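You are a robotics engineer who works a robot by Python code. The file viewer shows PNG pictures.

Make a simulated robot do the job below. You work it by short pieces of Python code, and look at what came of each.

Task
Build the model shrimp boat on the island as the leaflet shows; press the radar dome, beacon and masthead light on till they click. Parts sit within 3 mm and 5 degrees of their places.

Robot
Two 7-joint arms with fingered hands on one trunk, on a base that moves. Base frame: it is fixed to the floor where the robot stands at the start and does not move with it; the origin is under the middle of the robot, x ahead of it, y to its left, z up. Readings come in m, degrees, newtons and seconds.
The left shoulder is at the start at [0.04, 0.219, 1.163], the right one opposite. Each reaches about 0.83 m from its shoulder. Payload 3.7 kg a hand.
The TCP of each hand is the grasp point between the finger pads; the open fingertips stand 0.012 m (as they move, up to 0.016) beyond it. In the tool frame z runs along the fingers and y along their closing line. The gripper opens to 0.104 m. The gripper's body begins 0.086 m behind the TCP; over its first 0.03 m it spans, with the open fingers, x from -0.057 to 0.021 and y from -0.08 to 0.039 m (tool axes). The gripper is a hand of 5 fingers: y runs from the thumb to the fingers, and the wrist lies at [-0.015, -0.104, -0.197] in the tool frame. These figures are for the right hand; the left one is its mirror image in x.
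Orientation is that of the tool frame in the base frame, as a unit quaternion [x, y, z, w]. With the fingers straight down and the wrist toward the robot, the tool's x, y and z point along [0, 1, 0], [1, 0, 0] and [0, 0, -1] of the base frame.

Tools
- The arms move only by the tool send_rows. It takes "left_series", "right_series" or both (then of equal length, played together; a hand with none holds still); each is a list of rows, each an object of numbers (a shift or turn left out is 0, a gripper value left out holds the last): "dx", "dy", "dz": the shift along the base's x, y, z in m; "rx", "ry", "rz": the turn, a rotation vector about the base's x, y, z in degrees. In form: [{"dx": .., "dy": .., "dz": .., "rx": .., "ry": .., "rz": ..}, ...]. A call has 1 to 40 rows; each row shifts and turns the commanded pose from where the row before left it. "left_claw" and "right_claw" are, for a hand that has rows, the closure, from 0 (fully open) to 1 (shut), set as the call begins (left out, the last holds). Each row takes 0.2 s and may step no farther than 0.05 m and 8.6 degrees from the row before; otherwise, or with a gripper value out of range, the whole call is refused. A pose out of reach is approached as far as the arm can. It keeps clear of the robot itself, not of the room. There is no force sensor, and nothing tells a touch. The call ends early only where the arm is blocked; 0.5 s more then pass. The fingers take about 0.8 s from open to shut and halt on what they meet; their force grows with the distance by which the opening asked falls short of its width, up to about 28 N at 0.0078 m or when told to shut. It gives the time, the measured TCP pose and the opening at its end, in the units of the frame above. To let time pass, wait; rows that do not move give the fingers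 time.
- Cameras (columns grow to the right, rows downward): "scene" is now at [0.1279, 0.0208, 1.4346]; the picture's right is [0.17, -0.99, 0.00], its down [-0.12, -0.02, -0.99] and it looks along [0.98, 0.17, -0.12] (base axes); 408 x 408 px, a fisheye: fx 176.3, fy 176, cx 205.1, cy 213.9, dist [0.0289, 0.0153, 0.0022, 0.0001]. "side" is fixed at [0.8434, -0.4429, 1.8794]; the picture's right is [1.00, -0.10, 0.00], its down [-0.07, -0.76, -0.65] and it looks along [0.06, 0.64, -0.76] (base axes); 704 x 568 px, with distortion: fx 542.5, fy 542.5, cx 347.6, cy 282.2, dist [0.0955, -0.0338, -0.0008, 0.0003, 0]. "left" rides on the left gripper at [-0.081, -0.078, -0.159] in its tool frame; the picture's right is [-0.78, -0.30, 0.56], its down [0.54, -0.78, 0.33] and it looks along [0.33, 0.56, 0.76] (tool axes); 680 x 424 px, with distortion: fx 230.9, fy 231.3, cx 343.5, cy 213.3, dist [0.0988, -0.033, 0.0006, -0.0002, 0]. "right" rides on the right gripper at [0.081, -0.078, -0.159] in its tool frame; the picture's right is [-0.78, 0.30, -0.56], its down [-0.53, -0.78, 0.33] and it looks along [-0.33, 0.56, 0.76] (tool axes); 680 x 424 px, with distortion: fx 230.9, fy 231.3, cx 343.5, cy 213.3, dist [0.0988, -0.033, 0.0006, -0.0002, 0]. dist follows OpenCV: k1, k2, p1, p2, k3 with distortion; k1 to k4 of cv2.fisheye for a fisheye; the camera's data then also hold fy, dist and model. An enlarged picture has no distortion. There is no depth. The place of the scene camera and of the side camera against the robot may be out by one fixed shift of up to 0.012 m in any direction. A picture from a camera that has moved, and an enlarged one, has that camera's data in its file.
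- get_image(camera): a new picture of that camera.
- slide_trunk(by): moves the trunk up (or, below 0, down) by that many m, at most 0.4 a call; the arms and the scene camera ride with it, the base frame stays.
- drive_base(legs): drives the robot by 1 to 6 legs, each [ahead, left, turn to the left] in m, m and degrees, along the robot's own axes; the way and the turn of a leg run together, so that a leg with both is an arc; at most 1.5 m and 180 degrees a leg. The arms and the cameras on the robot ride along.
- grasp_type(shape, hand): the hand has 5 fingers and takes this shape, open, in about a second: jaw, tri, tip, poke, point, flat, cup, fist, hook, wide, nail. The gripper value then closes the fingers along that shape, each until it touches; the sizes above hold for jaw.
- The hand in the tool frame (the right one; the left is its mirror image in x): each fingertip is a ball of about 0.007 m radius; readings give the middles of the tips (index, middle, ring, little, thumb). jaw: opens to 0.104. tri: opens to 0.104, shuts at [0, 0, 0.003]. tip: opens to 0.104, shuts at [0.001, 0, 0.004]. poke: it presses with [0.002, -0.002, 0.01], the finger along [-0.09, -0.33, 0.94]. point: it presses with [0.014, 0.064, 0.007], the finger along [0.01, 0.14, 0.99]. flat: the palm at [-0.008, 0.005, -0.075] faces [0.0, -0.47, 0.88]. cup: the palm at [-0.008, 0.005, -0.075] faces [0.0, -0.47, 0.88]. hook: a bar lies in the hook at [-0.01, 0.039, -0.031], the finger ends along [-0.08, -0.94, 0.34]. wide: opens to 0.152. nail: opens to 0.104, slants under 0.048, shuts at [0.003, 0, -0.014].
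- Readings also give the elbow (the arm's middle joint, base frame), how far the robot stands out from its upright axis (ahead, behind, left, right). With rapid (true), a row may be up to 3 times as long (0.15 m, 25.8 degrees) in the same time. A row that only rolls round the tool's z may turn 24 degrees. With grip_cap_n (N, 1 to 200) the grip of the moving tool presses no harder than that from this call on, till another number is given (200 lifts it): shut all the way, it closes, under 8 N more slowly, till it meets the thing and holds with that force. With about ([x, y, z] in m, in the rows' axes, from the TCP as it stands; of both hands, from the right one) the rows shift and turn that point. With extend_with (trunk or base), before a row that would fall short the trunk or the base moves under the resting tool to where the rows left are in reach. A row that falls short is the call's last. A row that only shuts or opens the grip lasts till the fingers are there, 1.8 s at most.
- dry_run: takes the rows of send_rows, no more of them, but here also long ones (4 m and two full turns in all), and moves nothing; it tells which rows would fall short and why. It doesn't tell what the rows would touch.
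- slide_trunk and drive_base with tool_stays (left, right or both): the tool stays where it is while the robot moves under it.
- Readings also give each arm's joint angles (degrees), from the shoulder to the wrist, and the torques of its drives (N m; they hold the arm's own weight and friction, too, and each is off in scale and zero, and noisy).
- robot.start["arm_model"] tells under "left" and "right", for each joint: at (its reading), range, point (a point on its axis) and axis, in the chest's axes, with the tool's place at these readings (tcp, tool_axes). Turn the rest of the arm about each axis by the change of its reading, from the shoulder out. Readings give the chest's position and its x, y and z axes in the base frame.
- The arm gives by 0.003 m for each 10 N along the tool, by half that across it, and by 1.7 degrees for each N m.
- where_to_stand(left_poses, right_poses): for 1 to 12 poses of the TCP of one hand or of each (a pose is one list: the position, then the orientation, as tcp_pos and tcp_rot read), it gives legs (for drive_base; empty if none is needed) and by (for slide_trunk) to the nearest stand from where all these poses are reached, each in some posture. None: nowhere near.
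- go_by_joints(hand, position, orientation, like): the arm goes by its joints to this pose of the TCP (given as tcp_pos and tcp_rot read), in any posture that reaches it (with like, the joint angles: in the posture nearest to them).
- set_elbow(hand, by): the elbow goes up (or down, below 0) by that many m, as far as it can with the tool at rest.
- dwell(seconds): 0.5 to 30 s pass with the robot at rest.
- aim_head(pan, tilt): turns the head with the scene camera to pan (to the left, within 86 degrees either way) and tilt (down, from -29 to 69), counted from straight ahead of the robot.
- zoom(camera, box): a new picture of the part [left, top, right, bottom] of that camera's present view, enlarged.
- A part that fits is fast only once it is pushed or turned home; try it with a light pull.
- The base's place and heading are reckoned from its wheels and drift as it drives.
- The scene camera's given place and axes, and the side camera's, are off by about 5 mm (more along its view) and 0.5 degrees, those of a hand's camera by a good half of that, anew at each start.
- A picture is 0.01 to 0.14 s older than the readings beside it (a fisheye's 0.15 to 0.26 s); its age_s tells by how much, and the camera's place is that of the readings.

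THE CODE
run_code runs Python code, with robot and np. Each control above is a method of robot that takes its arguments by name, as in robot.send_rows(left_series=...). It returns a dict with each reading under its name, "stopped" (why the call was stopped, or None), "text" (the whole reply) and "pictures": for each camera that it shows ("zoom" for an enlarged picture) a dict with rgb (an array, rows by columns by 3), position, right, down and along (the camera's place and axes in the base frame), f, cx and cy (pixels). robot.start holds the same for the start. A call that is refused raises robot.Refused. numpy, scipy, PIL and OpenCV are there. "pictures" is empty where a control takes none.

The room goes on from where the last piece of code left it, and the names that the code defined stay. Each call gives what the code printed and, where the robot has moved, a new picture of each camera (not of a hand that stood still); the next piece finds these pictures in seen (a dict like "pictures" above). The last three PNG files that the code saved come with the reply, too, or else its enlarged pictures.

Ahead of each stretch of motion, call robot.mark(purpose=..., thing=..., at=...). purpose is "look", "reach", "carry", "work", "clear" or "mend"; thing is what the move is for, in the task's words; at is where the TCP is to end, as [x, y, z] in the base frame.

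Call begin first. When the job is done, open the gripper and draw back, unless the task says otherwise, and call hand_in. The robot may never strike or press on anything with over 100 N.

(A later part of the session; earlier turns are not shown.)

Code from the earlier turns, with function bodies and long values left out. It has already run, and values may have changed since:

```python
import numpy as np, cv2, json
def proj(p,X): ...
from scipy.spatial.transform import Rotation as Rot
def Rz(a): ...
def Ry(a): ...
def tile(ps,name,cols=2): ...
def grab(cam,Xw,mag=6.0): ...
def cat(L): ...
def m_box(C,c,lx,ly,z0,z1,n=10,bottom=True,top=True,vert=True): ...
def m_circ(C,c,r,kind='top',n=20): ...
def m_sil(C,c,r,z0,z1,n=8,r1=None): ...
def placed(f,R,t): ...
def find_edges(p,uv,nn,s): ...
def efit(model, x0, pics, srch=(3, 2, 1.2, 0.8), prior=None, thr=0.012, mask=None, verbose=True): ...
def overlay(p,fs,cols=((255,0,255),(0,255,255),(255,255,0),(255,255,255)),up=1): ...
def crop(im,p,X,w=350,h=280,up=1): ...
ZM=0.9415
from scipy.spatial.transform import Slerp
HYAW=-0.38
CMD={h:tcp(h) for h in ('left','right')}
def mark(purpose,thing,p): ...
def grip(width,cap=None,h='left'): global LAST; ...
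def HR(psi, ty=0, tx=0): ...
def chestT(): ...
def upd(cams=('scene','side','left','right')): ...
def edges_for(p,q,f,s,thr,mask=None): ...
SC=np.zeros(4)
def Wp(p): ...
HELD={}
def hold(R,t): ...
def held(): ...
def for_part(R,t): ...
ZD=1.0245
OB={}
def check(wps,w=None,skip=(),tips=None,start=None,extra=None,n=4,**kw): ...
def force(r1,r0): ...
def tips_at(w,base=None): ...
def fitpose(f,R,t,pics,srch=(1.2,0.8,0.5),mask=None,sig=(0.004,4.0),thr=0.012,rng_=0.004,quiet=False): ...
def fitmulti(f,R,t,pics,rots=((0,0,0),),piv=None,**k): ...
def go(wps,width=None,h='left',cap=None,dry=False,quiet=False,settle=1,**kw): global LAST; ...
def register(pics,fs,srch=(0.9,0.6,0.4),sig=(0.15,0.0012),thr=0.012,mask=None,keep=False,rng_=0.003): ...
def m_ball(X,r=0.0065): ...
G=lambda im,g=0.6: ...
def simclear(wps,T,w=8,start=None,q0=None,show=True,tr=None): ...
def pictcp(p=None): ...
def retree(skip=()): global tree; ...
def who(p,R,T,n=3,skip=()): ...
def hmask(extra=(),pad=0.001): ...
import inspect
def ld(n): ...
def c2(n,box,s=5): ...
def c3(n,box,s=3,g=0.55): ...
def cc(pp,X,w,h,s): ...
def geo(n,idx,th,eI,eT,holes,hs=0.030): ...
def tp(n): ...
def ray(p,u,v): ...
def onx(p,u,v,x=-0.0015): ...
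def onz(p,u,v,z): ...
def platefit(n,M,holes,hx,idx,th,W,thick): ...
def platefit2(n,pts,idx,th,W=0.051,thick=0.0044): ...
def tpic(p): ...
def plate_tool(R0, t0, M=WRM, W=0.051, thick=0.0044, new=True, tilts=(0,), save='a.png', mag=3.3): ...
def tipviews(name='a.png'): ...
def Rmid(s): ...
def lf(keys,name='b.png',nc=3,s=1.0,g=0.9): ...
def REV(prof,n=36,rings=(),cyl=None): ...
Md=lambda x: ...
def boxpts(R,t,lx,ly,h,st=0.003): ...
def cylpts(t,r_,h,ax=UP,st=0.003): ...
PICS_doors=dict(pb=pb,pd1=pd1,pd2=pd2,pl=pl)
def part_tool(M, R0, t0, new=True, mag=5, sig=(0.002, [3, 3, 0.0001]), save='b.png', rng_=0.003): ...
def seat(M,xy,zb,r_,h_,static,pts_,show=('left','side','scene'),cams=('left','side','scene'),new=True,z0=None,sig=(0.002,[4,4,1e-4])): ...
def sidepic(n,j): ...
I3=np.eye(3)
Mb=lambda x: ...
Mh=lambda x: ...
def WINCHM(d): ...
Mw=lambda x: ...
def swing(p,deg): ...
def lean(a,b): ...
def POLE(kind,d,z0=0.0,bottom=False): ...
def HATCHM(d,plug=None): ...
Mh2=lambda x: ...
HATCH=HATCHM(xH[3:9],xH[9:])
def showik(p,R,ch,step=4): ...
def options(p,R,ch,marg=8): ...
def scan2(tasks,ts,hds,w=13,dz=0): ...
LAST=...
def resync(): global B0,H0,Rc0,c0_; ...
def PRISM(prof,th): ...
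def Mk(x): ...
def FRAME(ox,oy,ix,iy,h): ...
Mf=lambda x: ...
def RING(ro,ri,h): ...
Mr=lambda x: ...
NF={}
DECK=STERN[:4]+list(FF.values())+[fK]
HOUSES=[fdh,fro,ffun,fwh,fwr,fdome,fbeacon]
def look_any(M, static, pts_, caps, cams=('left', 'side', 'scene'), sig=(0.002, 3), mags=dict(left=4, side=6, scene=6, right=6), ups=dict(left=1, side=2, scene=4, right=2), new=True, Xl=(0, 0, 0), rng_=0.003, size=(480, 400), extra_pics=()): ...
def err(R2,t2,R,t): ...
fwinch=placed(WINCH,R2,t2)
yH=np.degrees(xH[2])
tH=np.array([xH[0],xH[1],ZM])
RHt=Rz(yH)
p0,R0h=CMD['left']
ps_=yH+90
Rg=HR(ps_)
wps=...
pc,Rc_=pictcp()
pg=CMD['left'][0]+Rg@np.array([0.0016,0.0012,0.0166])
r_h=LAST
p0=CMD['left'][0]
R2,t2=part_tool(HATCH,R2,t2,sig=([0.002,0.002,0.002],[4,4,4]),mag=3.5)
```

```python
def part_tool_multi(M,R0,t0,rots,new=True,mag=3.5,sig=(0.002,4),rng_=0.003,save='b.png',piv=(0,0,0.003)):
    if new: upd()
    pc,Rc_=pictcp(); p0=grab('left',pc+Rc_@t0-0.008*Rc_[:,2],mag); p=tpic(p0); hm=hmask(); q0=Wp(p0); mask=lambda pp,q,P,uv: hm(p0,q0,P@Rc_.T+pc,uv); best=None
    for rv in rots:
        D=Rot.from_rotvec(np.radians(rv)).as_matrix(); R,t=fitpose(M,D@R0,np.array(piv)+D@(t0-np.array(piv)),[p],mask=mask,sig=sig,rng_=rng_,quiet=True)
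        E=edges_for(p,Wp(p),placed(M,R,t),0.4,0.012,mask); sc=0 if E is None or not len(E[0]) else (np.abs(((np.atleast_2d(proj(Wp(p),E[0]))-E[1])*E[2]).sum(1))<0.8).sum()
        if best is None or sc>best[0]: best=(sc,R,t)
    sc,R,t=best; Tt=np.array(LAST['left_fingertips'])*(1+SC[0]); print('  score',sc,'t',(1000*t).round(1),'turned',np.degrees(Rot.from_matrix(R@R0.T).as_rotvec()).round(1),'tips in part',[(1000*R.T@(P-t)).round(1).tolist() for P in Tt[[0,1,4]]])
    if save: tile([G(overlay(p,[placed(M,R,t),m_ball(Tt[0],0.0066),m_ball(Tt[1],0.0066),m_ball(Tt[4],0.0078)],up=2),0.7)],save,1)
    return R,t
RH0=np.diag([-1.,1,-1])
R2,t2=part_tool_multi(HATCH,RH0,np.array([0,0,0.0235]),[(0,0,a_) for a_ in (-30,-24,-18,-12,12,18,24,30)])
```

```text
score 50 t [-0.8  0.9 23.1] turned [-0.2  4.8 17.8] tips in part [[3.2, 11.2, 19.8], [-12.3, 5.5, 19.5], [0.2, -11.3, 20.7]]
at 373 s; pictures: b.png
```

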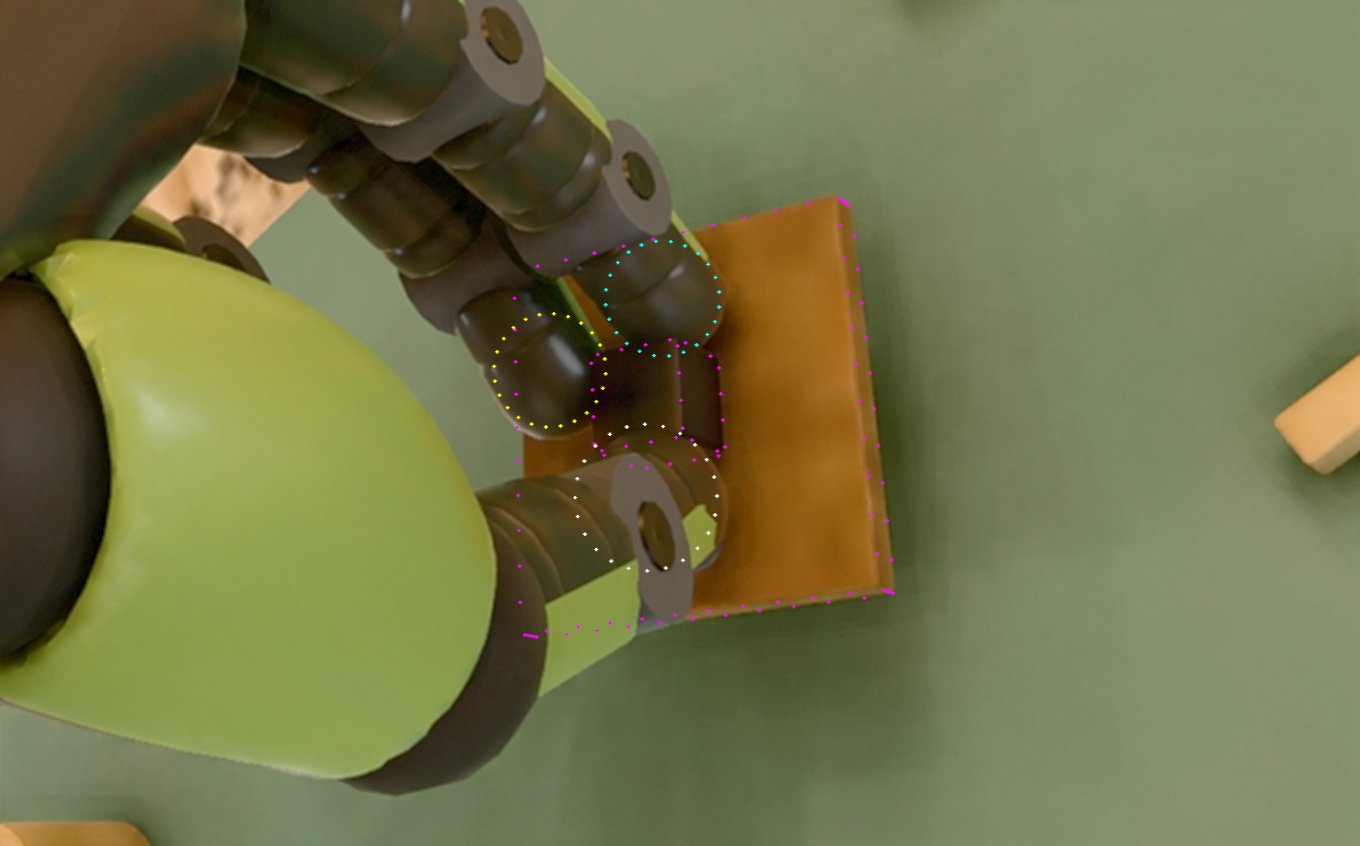

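```python
HELD['R']=R2.copy(); HELD['t']=t2.copy()
tC=np.array([NF['coam'][0],NF['coam'][1],ZD+0.0086-0.0062])
for k in (-90,-180):
    ph,Rh=for_part(Rz(HYAW+k),tC+[0,0,0.013]); ps_=np.degrees(np.arctan2(Rh[1,1],Rh[0,1]))
    for dps in (0,12):
        print(k,round(ps_+dps),[(int(x[0]),int(x[1]),int(x[2]),x[3].round().astype(int).tolist()) for x in options(ph,Rz(dps)@Rh,chestT(),3) if -100<x[0]<-70][::4])
T=np.array(LAST['left_fingertips']); p0=CMD['left'][0]
ph,Rh=for_part(Rz(HYAW-90),tC+[0,0,0.013]); sl=Slerp([0,1],Rot.from_matrix([Rg,Rh])); Rm=lambda s: sl(s).as_matrix()
wps=[(p0+[0,0,0.02],Rg,0.012),(np.array([1.07,0.07,1.08]),Rm(0.3),0.045),(ph+[0.05,0.04,0.045],Rm(0.9),0.045),(ph+[0,0,0.014],Rh,0.025),(ph,Rh,0.008)]
ex=[((-0.02,y,0.016),(0.02,y,0.016),0.008) for y in (-0.02,0,0.02)]
check(wps,tips=T,extra=ex,skip=('hatch',),n=6); simclear(wps,T,w=7.5); go(wps,dry=True); print(who(ph-[0,0,0.013],Rh,T,4,skip=('hatch',)))
```

```text
-90 17 [(-99, 5, 61, [111, 104, -100, 138, 57, -102, 97]), (-87, 5, 103, [67, 105, -63, 138, 61, -92, 103])]
-90 29 [(-99, 3, 48, [123, 99, -112, 137, 58, -112, 110]), (-87, 7, 92, [57, 101, -52, 137, 63, -102, 116])]
-180 -73 [(-99, 29, 69, [101, 113, -91, 114, 107, -68, -22]), (-87, 29, 94, [77, 114, -76, 114, 115, -58, -26]), (-75, 29, 120, [56, 118, -64, 114, 125, -49, -32])]
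-180 -61 [(-99, 24, 78, [100, 115, -90, 119, 99, -65, -6]), (-87, 24, 101, [78, 117, -76, 119, 106, -55, -9]), (-75, 24, 126, [58, 120, -65, 119, 115, -45, -14])]
  clearances mm (pose/54,capsule): [('coam', 4, 53, 19), ('winch', 8, 53, 18), ('brk0.86', 11, 53, 18), ('slotS', 11, 53, 18), ('deck', 13, 53, 20), ('ringP', 13, 53, 20)]
17 rows (hand,caps,forearm,table,joint): [(10, 1, 52, 122, 30), (18, 1, 55, 131, 32), (36, 1, 52, 148, 31), (61, 1, 57, 172, 27), (91, 8, 68, 198, 24), (105, 3, 78, 218, 21), (108, 15, 88, 227, 20), (103, 11, 98, 233, 20), (74, 11, 107, 238, 20), (60, 11, 113, 243, 19), (60, 3, 114, 245, 19), (55, 1, 113, 241, 14), (46, 11, 111, 230, 10), (35, 3, 109, 220, 7), (27, 3, 108, 211, 5), (21, 3, 108, 205, 5), (19, 3, 108, 204, 5)]
  end q [71, 105, -66, 138, 61, -93, 102] elbow [0.722 0.135 1.257] wrist [ 0.771 -0.154  1.259]
17 every row is in reach
[(6, 'coam', 3), (14, 'deck', 3), (24, 'slotP', 1), (25, 'slotS', 11)]
at 373 s; pictures: scene, side
```

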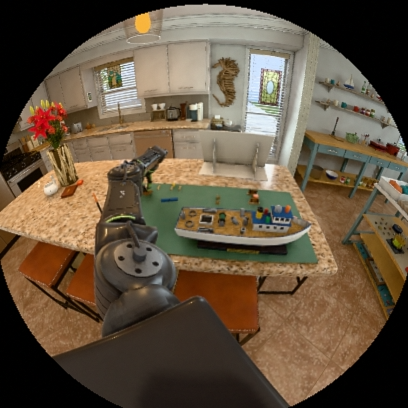

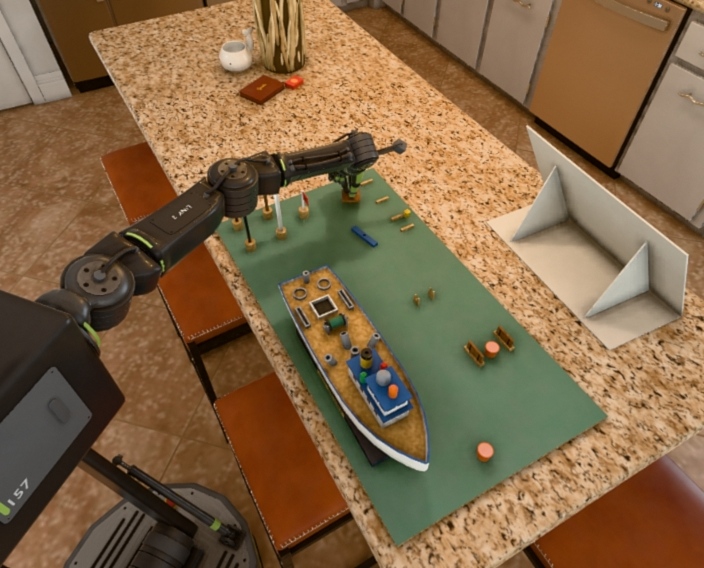

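```python
RC=Rz(HYAW-180); ph,Rh=for_part(RC,tC+[0,0,0.013]); sl=Slerp([0,1],Rot.from_matrix([Rg,Rh])); Rm=lambda s: sl(s).as_matrix()
wps=[(p0+[0,0,0.02],Rm(0.03),0.012),(np.array([1.07,0.07,1.08]),Rm(0.42),0.045),(ph+[0.05,0.04,0.045],Rm(0.88),0.045),(ph+[0,0,0.014],Rh,0.025),(ph,Rh,0.008)]
check(wps,tips=T,extra=ex,skip=('hatch',),n=6); o=simclear(wps,T,w=8.3); print(who(ph-[0,0,0.013],Rh,tips_at(0.02,T),4,skip=('hatch',)))
if min(x[2] for x in o)>25 and go(wps,dry=True,w=8.3):
    mark('carry','hatch cover',ph); go(wps,settle=2,w=8.3); print(LAST['left_fingertips'])
    R2,t2=part_tool_multi(HATCH,HELD['R'],HELD['t'],[(0,b_,a_) for a_ in (-4,0,5,10) for b_ in (0,4)])
    HELD['R']=R2.copy(); HELD['t']=t2.copy()
    capsH=[((-0.02,y,0.007),(0.02,y,0.007),0.009) for y in (-0.018,-0.006,0.006,0.018)]
    DECK2=DECK+[fwinch]; ptsS=[(0.879,-0.10,1.03),(0.85,-0.24,1.04)]
    R2,t2=look_any(HATCH,DECK2,ptsS,capsH,new=False,Xl=(0,0,0.008),mags=dict(left=3.5,side=6,scene=6)); err(R2,t2,RC,tC)
```

```text
clearances mm (pose/55,capsule): [('coam', 4, 54, 19), ('winch', 8, 54, 20), ('slotP', 11, 54, 20), ('brk0.86', 11, 54, 20), ('deck', 12, 54, 20), ('ringP', 13, 54, 18)]
25 rows (hand,caps,forearm,table,joint): [(10, 1, 51, 122, 31), (18, 1, 51, 130, 34), (29, 1, 48, 142, 36), (40, 1, 49, 153, 38), (51, 1, 55, 164, 40), (64, 3, 61, 175, 43), (78, 3, 67, 186, 41), (94, 3, 73, 198, 38), (99, 16, 79, 209, 36), (101, 16, 85, 219, 34), (102, 16, 89, 225, 32), (103, 16, 92, 228, 30), (107, 16, 95, 231, 29), (102, 11, 98, 234, 28), (84, 11, 100, 237, 28), (70, 11, 102, 240, 28), (63, 11, 103, 243, 28), (61, 11, 104, 246, 30), (60, 1, 104, 246, 31), (54, 3, 102, 240, 31), (45, 1, 100, 230, 32), (35, 3, 97, 220, 30), (26, 3, 95, 211, 29), (21, 3, 93, 205, 29), (19, 3, 93, 204, 29)]
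  end q [83, 114, -80, 114, 113, -61, -25] elbow [0.68  0.165 1.245] wrist [ 0.88  -0.049  1.259]
[(6, 'coam', 3), (12, 'winch', 1), (14, 'deck', 3), (18, 'brk0.90', 3)]
25 every row is in reach
t 379.4 stopped None | tcp [ 0.8803 -0.1575  1.0622] err mm [-0.7 -2.  -0.7] deg [ 0.14 -0.05 -0.02] | w 0.0037 | q [85, 113, -81, 115, 111, -61, -23] elbow [0.688 0.162 1.241] chest z 1.2179
[[-0.0096, 0.0101, 0.0057], [0.0083, 0.0078, 0.0031], [0.0251, -0.0057, -0.0619], [0.0371, -0.0064, -0.0678], [-0.0009, -0.0111, 0.0033]]
  score 33 t [-1.5  1.4 24.5] turned [-2.1 -2.   0.8] tips in part [[3.7, 11.3, 18.8], [-12.4, 3.7, 20.6], [2.0, -11.1, 21.8]]
  reg ('left', 115) inl 647/739 things seemed off by [ 0.7 -0.1  0. ] rot [-0.08  0.03  0.1 ]
  reg ('scene', 115) inl 1448/1575 things seemed off by [-0.7 -0.2  0.1] rot [ 0.04 -0.01  0.09]
  fit: [('left', 36, 49, 0.15), ('side', 48, 65, 0.13), ('scene', 51, 69, 0.32)]
  pose [ 0.8787 -0.1596  1.0386] moved [ 0.7 -2.1  0.1] [-1.01 -0.44 -1.28] | yaw 177.70 up [0.9  3.62]
  off by mm [ 0.1 -2.8 11.7] deg [-3.6  0.8 -1.9]
at 379 s; pictures: scene, left, side, b.png, a.png
```

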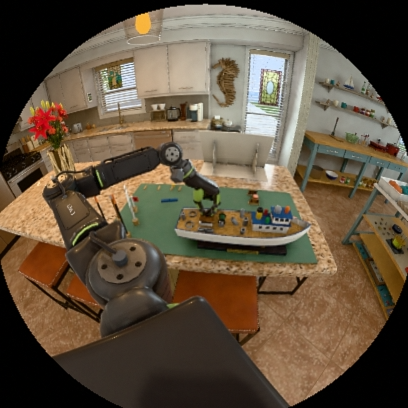

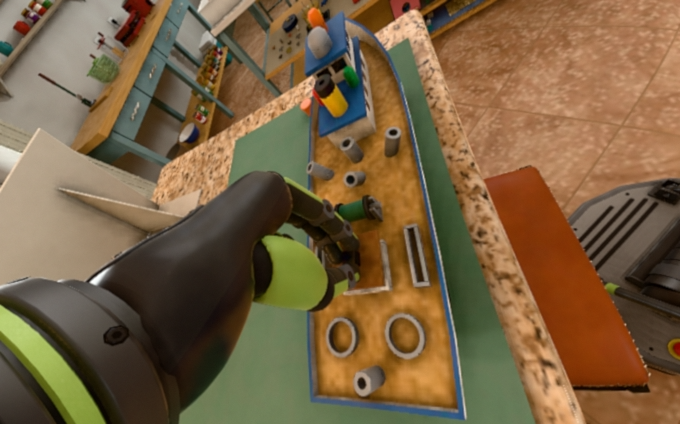

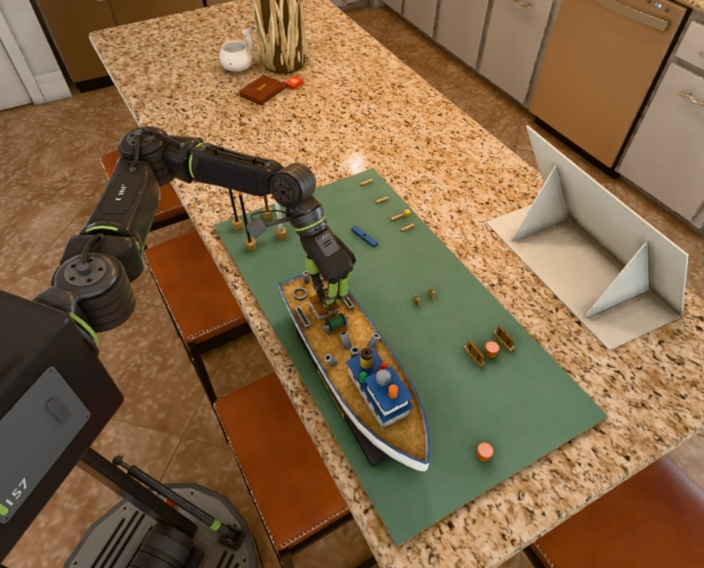

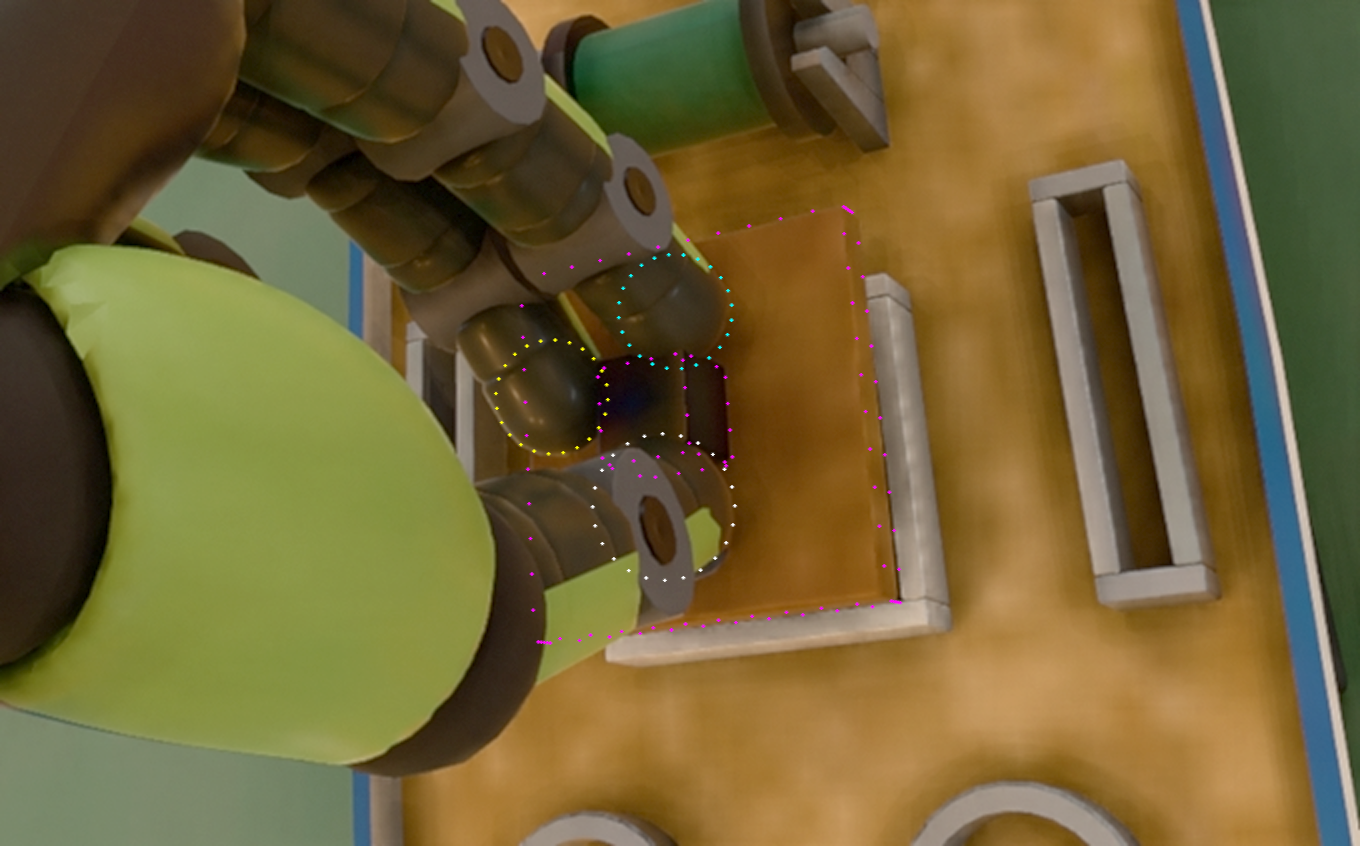

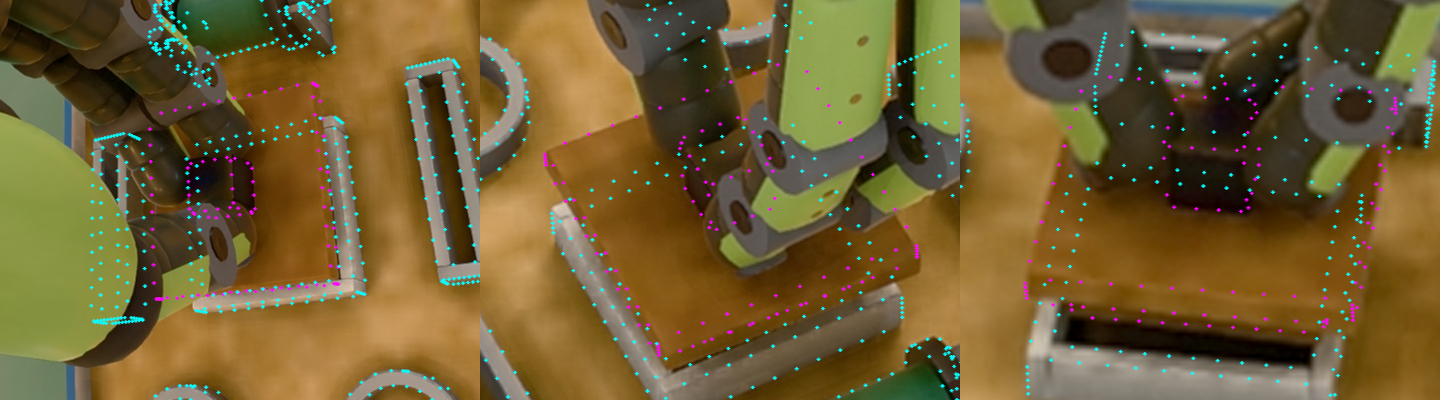

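```python
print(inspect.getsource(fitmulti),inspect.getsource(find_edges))
m=hmask(); X=t2+[0,0,0.008]; psH=[grab('left',X,3.5),grab('side',X,6),grab('scene',X,6)]
R3,t3=fitmulti(HATCH,R2,t2,psH,rots=[(a_,b_,c_) for a_ in (0,3) for b_ in (-3,0,3) for c_ in (0,2)],piv=t2+[0,0,0.02],mask=m,sig=(0.002,3),rng_=0.002); err(R3,t3,RC,tC)
tile([G(crop(overlay(p,f_,up=u),p,X,490,420,u),0.7) for f_ in ([placed(HATCH,R3,t3)],[]) for p,u in zip(psH,(2,2,4))],'a.png',3)
```

```text
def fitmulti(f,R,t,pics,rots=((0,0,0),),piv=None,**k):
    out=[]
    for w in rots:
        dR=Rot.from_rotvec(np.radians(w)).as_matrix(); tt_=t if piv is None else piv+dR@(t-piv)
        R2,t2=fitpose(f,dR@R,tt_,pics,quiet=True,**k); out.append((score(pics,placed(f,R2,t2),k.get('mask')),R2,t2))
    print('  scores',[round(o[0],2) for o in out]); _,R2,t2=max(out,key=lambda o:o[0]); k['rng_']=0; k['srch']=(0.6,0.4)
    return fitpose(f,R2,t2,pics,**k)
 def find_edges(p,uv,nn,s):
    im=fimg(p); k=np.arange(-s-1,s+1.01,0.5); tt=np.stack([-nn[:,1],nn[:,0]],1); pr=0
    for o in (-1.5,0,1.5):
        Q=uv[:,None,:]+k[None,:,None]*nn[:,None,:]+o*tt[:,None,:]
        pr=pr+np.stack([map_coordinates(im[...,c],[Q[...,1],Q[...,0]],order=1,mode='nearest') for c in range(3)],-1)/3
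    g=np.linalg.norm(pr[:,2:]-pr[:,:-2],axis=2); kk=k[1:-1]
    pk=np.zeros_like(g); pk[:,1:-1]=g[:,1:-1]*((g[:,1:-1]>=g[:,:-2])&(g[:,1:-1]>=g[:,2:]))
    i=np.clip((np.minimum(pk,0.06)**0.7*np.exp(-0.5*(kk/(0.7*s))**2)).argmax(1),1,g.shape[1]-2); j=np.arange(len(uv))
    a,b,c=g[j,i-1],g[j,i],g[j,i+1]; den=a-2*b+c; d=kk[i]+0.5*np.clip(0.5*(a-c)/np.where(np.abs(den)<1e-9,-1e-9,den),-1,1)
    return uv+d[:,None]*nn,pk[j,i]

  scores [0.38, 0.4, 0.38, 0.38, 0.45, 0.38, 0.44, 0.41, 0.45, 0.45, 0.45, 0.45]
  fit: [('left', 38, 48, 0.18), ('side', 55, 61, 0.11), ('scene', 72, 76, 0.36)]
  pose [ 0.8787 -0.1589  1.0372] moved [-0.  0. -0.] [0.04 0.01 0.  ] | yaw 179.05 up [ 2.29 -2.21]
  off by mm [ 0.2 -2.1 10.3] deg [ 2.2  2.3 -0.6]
at 379 s; pictures: a.png
```

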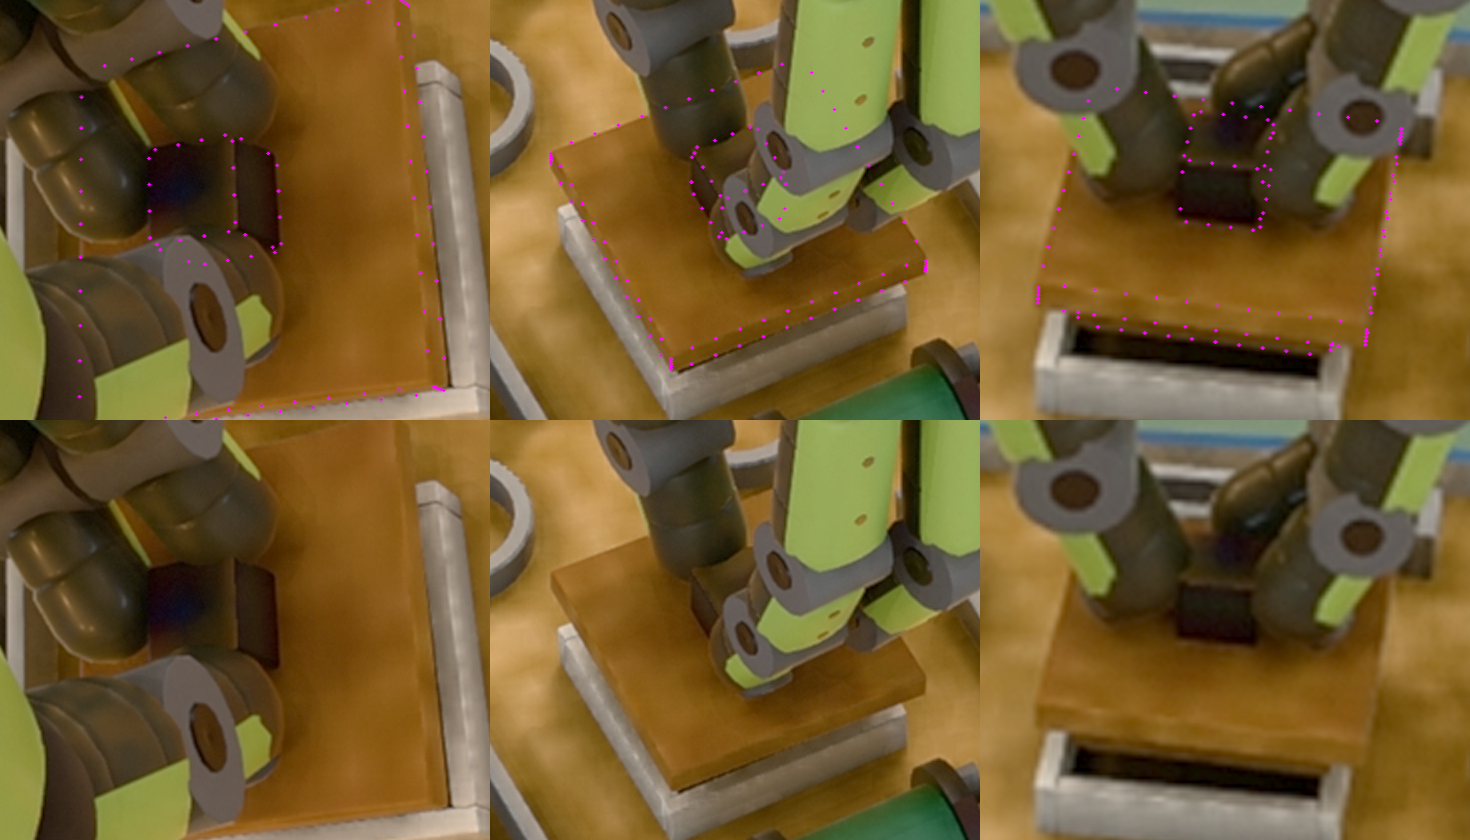

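```python
def look_multi(M,static,pts_,caps,rots,piv_l,cams=('left','side','scene'),mags=dict(left=3.5,side=6,scene=6,right=6),ups=dict(left=1,side=2,scene=4,right=2),Xl=(0,0,0),sig=(0.002,3),rng_=0.002,new=True,size=(490,420),extra_pics=(),raw=False):
    if new: upd()
    R1,t1=held(); m=hmask(); mb=hmask(extra=[(t1+R1@np.array(a_),t1+R1@np.array(b_),r_) for a_,b_,r_ in caps]); X=t1+R1@np.array(Xl); ps=[]
    for c in cams:
        p=grab(c,X,mags[c]); ps.append(p)
        if c!='side': register([p]+[grab(c,np.array(P),3 if c=='left' else 6) for P in pts_],static,mask=mb)
    more=[grab(c,t1+R1@np.array(P),mags[c]) for c in cams for P in extra_pics]
    R2,t2=fitmulti(M,R1,t1,ps+more,rots=rots,piv=t1+R1@np.array(piv_l),mask=m,sig=sig,rng_=rng_)
    tile([G(crop(overlay(p,f_,up=ups[p['cam']]),p,X,size[0],size[1],ups[p['cam']]),0.7) for f_ in ([[placed(M,R2,t2)]]+([[]] if raw else [])) for p in ps],'a.png',len(ps) if len(ps)<4 else 2)
    return R2,t2
hold(R3,t3)
ph,Rh=for_part(RC,tC+[0,0.0002,0.0074])
go([(ph,Rh,0.002)],settle=2,w=2)
rots3=[(0,0,0),(2,0,0),(-2,0,0),(0,2,0),(0,-2,0),(0,0,1.5),(0,0,-1.5)]
R2,t2=look_multi(HATCH,DECK2,ptsS,capsH,rots3,(0,0,0.02),Xl=(0,0,0.008),raw=True); err(R2,t2,RC,tC)
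```

```text
t 380.7 stopped None | tcp [ 0.8776 -0.1542  1.0576] err mm [-2.1 -2.  -2.3] deg [-0.24  0.03  0.06] | w 0.0037 | q [86, 116, -83, 117, 112, -57, -25] elbow [0.674 0.172 1.24 ] chest z 1.2179
  reg ('left', 116) inl 661/749 things seemed off by [-1.1 -0.5 -0.4] rot [-0.13  0.01  0.15]
  reg ('scene', 116) inl 1470/1603 things seemed off by [-0.7 -0.1  0.1] rot [ 0.03 -0.01  0.08]
  scores [0.52, 0.53, 0.53, 0.53, 0.52, 0.53, 0.53]
  fit: [('left', 39, 49, 0.15), ('side', 57, 68, 0.12), ('scene', 68, 74, 0.17)]
  pose [ 0.8777 -0.1554  1.0329] moved [-0.  0. -0.] [0.07 0.18 0.05] | yaw 179.80 up [2.   0.29]
  off by mm [-0.9  1.4  6. ] deg [-0.3  2.   0.2]
at 381 s; pictures: scene, left, side, a.png
```

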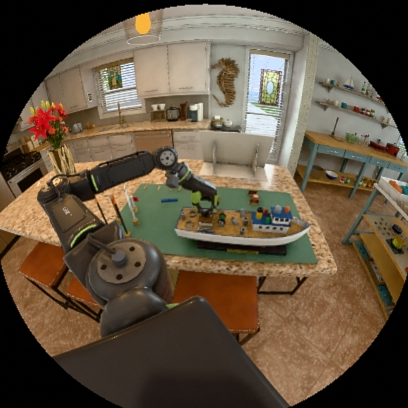

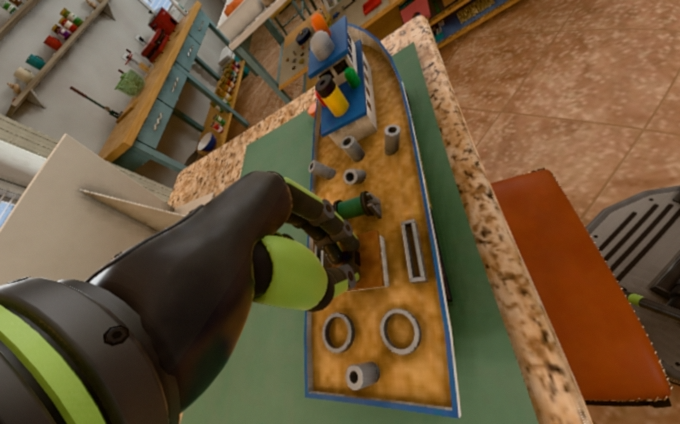

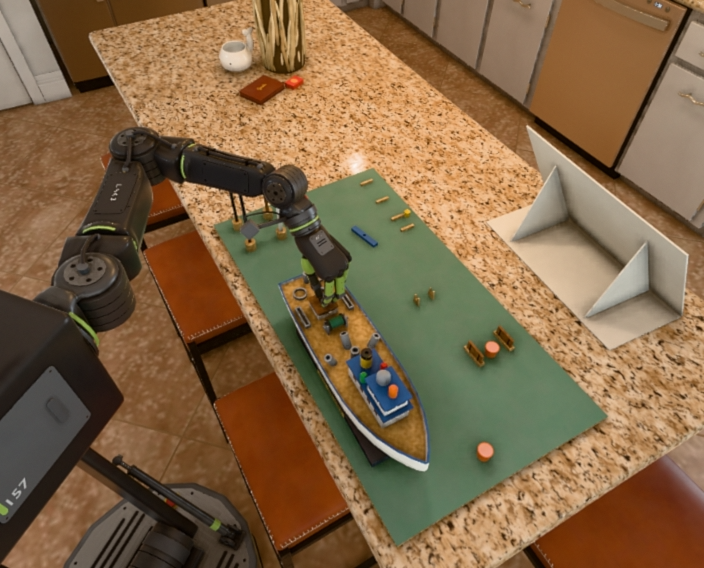

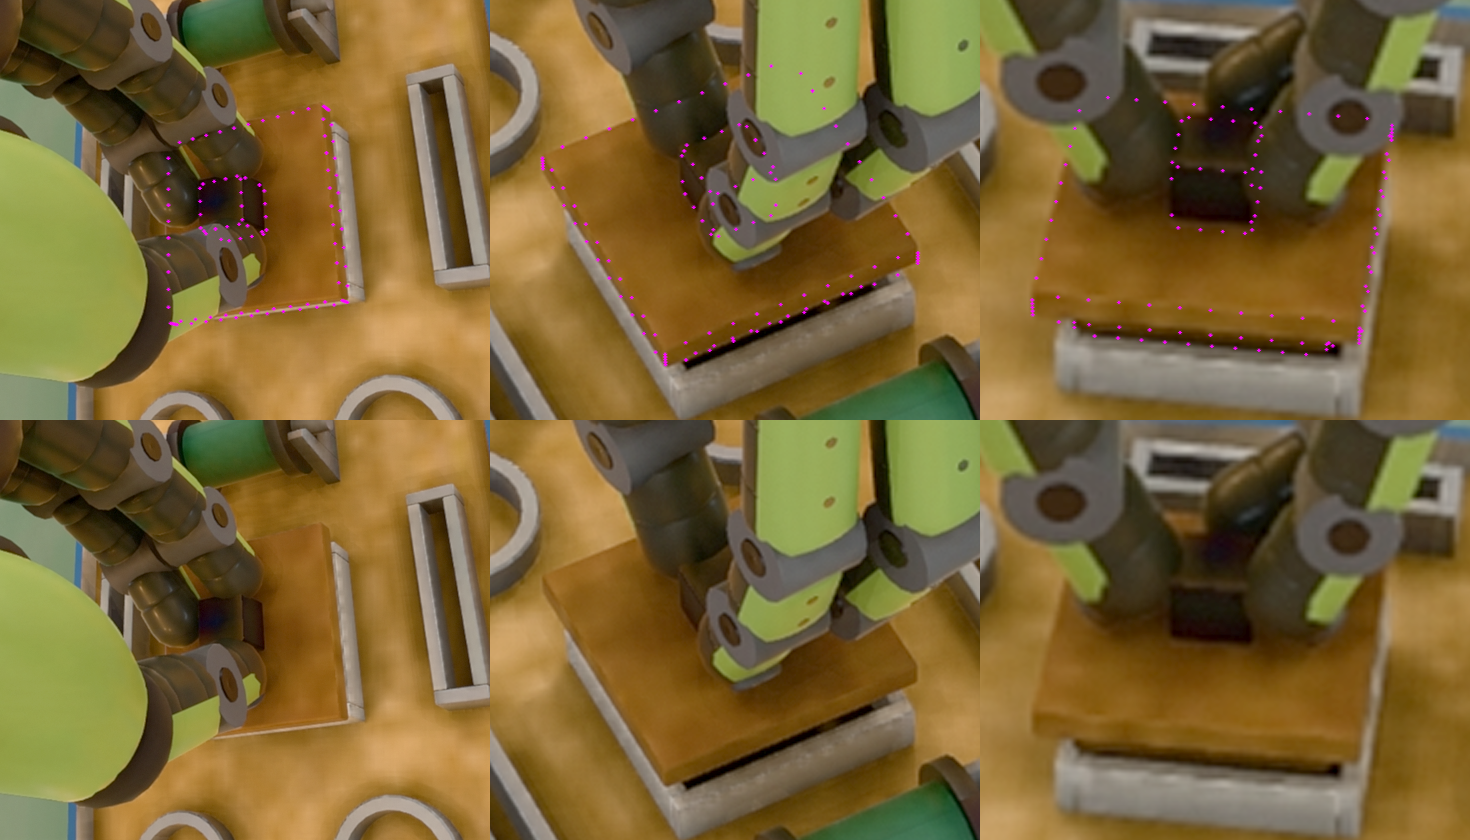

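```python
hold(R2,t2); r_h=LAST
ph,Rh=for_part(Ry(0.8)@RC,tC+[0,0.0001,0.0068])
go([(ph,Rh,0.001),(ph+[0,0,-0.0055],Rh,0.002)],settle=2,w=1); force(LAST,r_h)
R2,t2=look_multi(HATCH,DECK2,ptsS,capsH,rots3,(0,0,0.02),Xl=(0,0,0.008),raw=True); err(R2,t2,RC,tC)
```

```text
t 382.6 stopped None | tcp [ 0.8797 -0.1552  1.0531] err mm [-0.4 -1.6 -2.1] deg [-0.38 -0.14  0.27] | w 0.0037 | q [86, 117, -84, 118, 110, -55, -25] elbow [0.672 0.17  1.236] chest z 1.2179
  dtorque [-0.25  0.38 -0.05  0.45 -0.06  0.14  0.01] force on hand ~ [ 1.1 -0.7 -0.4]
  reg ('left', 117) inl 644/739 things seemed off by [-0.4 -0.7 -0. ] rot [-0.12  0.01 -0.01]
  reg ('scene', 117) inl 1385/1542 things seemed off by [-0.7  0.   0.1] rot [ 0.03 -0.02  0.08]
  scores [0.5, 0.5, 0.5, 0.5, 0.5, 0.5, 0.5]
  fit: [('left', 32, 52, 0.24), ('side', 55, 72, 0.12), ('scene', 55, 73, 0.27)]
  pose [ 0.879  -0.1567  1.0285] moved [-0. -0.  0.] [-0.02  0.02  0.03] | yaw 179.85 up [-0.02  0.18]
  off by mm [0.4 0.1 1.6] deg [-0.2 -0.   0.2]
at 383 s; pictures: scene, left, side, a.png
```

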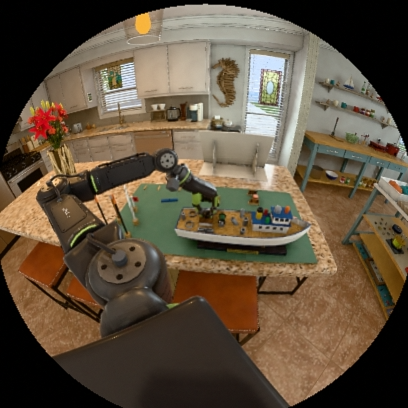

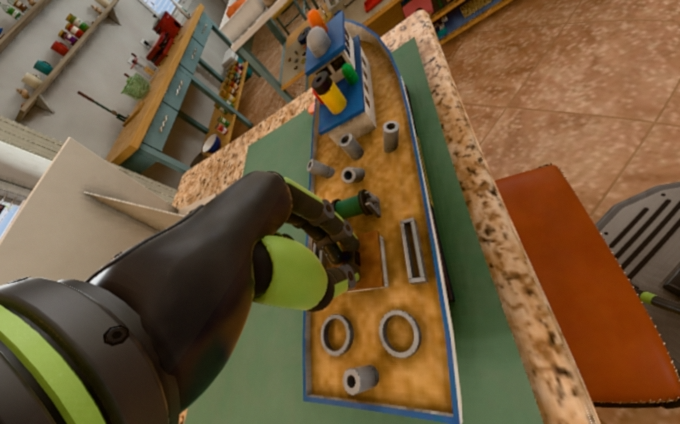

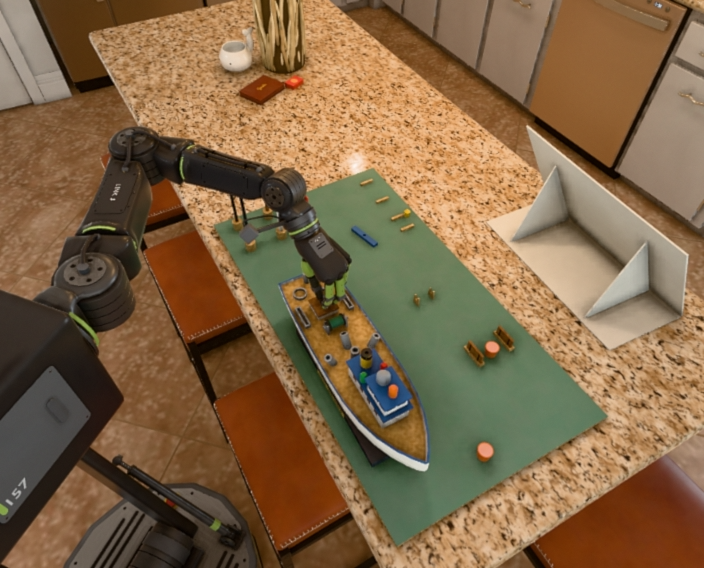

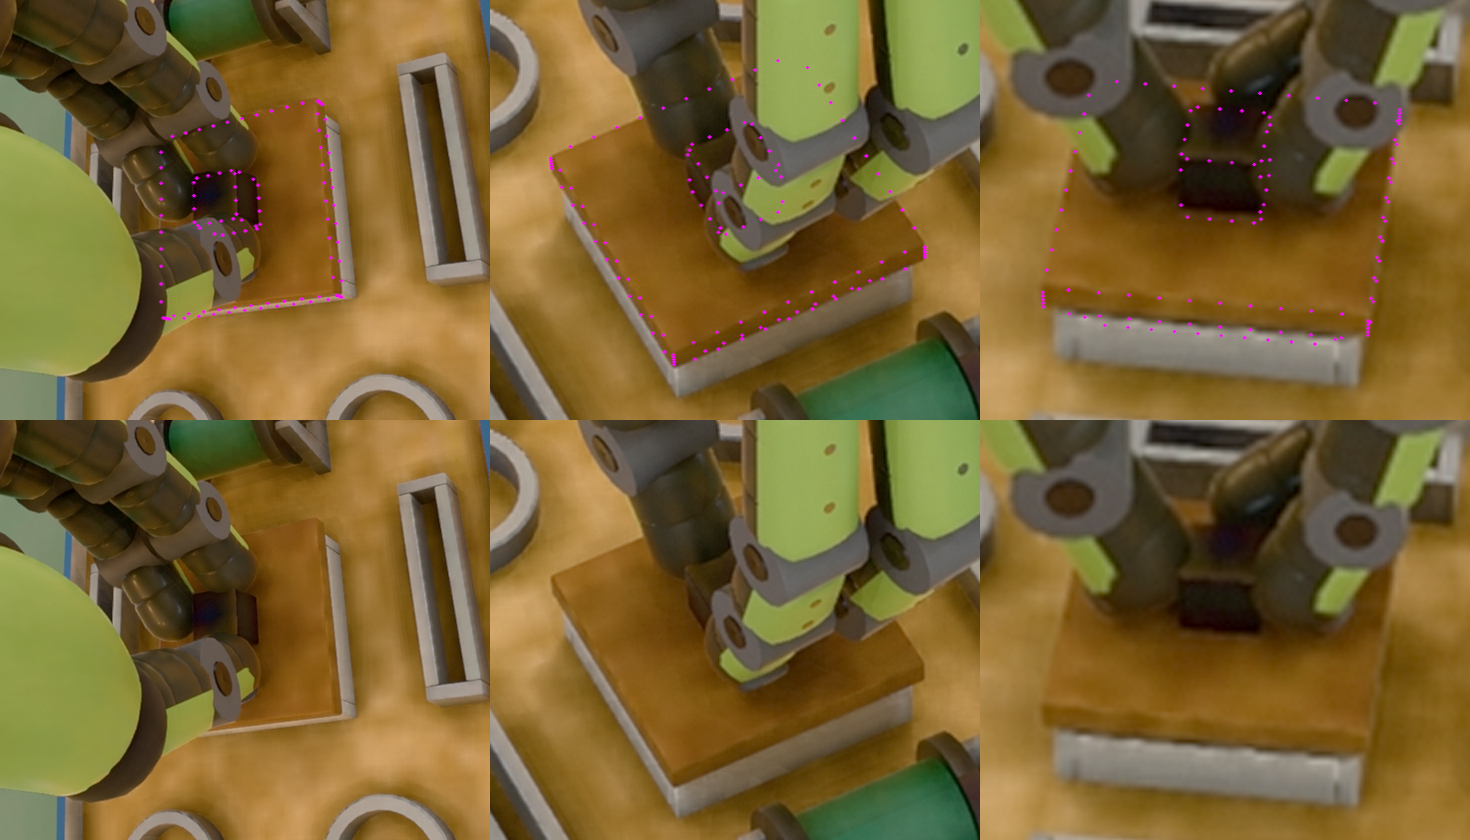

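```python
p0,Rh=CMD['left']; go([(p0+[0,0,-0.0009],Rh,0.002)],settle=0,quiet=True)
mark('clear','hatch cover',CMD['left'][0]); grip(0.020)
hold(RC,tC)
R2,t2=look_multi(HATCH,DECK2,ptsS,capsH,rots3[:3],(0,0,0.0),Xl=(0,0,0.008)); err(R2,t2,RC,tC)
fhatch=placed(HATCH,R2,t2); OB['hatch']=np.r_[boxpts(RC,tC+[0,0,0.0062],0.045,0.045,0.0045),boxpts(RC,tC+[0,0,0.0107],0.011,0.011,0.011)]; retree()
# doors and baskets
def DOORM(d,z0=0.0):
    th,L,h=d
    return lambda C: cat([m_box(C,(0,0),th,L,z0,h,10,bottom=(z0==0))])
Mdo=lambda x: placed(DOORM(x[4:],0.010),Rz(np.degrees(x[2]))@Ry(np.degrees(x[3])),np.array([x[0],x[1],ZM]))
Xb=np.array([1.149,-0.35,ZM+0.012]); pnow=[grab('side',Xb,6),grab('scene',Xb,6)]; pold=[PICS_doors['pd1'],PICS_doors['pd2'],PICS_doors['pb'][0]]
register(pnow[1:]+[grab('scene',np.array([0.88,-0.36,1.06]),6)],HOUSES,mask=hmask())
XD={}
for k,c in (('door1',(1.112,-0.349)),('door2',(1.186,-0.348))):
    x=efit(Mdo,[*c,0,0,0.005,0.042,0.028],pnow,srch=(2,1.2,0.8,0.5),prior=[0.003,0.003,0.05,0.03,0.001,0.002,0.002]); XD[k]=x; print(k,x[:2],np.degrees(x[2:4]).round(2),(1000*x[4:]).round(1))
def BASK(d):
    r0,h0,r1,h1=d
    return lambda C: cat([m_circ(C,(0,0,0),r0,'bottom',24),m_sil(C,(0,0),r0,0.001,h0-0.001,4),m_sil(C,(0,0),r0,h0+0.001,h1-0.001,6,r1),m_circ(C,(0,0,h1),r1,'top',28)])
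Mba=lambda x: placed(BASK(x[2:]),I3,np.array([x[0],x[1],ZM]))
XA=np.array([1.004,-0.5186,ZM+0.012]); pA=[grab('side',XA,6)]
xbB=efit(Mba,[1.1459,-0.3589,0.0102,0.010,0.013,0.024],pnow[:1],srch=(1.5,1,0.6,0.4),prior=[0.003,0.003,0.001,0.003,0.001,0.002]); print('basB',xbB)
xbA=efit(Mba,np.r_[1.004,-0.5186,xbB[2:]],pA,srch=(1.5,1,0.6,0.4),prior=[0.003,0.003,0.001,0.003,0.001,0.002]); print('basA',xbA)
fl=[Mdo(XD['door1']),Mdo(XD['door2']),Mba(xbB),Mba(xbA)]
tile([G(crop(overlay(pnow[0],fl,up=2),pnow[0],Xb,730,560,2),0.7),G(crop(overlay(pnow[1],fl,up=4),pnow[1],Xb,730,560,4),0.7),G(crop(overlay(pA[0],fl,up=3),pA[0],XA,730,420,3),0.7),G(overlay(pold[2],fl),0.7)],'b.png',2)
```

```text
t 384.2 stopped None | tcp [ 0.8796 -0.1554  1.0531] err mm [-0.4 -1.8 -1.2] deg [-0.27 -0.15 -0.09] | w 0.0181 | q [86, 117, -84, 118, 110, -55, -25] elbow [0.672 0.17  1.236] chest z 1.2179
tips [[-0.0087, 0.0169, 0.0036], [0.0084, 0.0171, 0.0042], [0.0247, -0.0062, -0.0571], [0.0372, -0.0071, -0.0645], [0.0, -0.0174, 0.0033]]
  reg ('left', 118) inl 650/742 things seemed off by [-0.4 -0.7 -0.1] rot [-0.13  0.01 -0.01]
  reg ('scene', 118) inl 1388/1515 things seemed off by [-0.8 -0.2  0.2] rot [ 0.01 -0.01  0.06]
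  scores [0.48, 0.48, 0.48]
  fit: [('left', 60, 69, 0.11), ('side', 68, 83, 0.1), ('scene', 76, 88, 0.28)]
  pose [ 0.8784 -0.1572  1.0273] moved [ 0. -0. -0.] [-0.03 -0.02  0.01] | yaw 179.42 up [-0.59  0.35]
  off by mm [-0.2 -0.5  0.4] deg [-0.3 -0.6 -0.2]
  reg ('scene', 118) inl 649/779 things seemed off by [-0.7 -0.3  0.4] rot [ 0.1   0.07 -0.09]
  fit: [('side', 53, 55, 0.09), ('scene', 35, 55, 0.24)]
door1 [ 1.1144 -0.3476] [ 0.46 -0.67] [ 4.6 43.1 25.6]
  fit: [('side', 49, 55, 0.1), ('scene', 44, 55, 0.14)]
door2 [ 1.1887 -0.3464] [ 0.77 -0.63] [ 4.3 43.1 25.2]
  fit: [('side', 58, 58, 0.05)]
basB [ 1.146  -0.3579  0.0108  0.0064  0.0133  0.0227]
  fit: [('side', 57, 59, 0.04)]
basA [ 1.0043 -0.5179  0.0109  0.006   0.0133  0.0225]
at 384 s; pictures: scene, left, side, a.png, b.png
```

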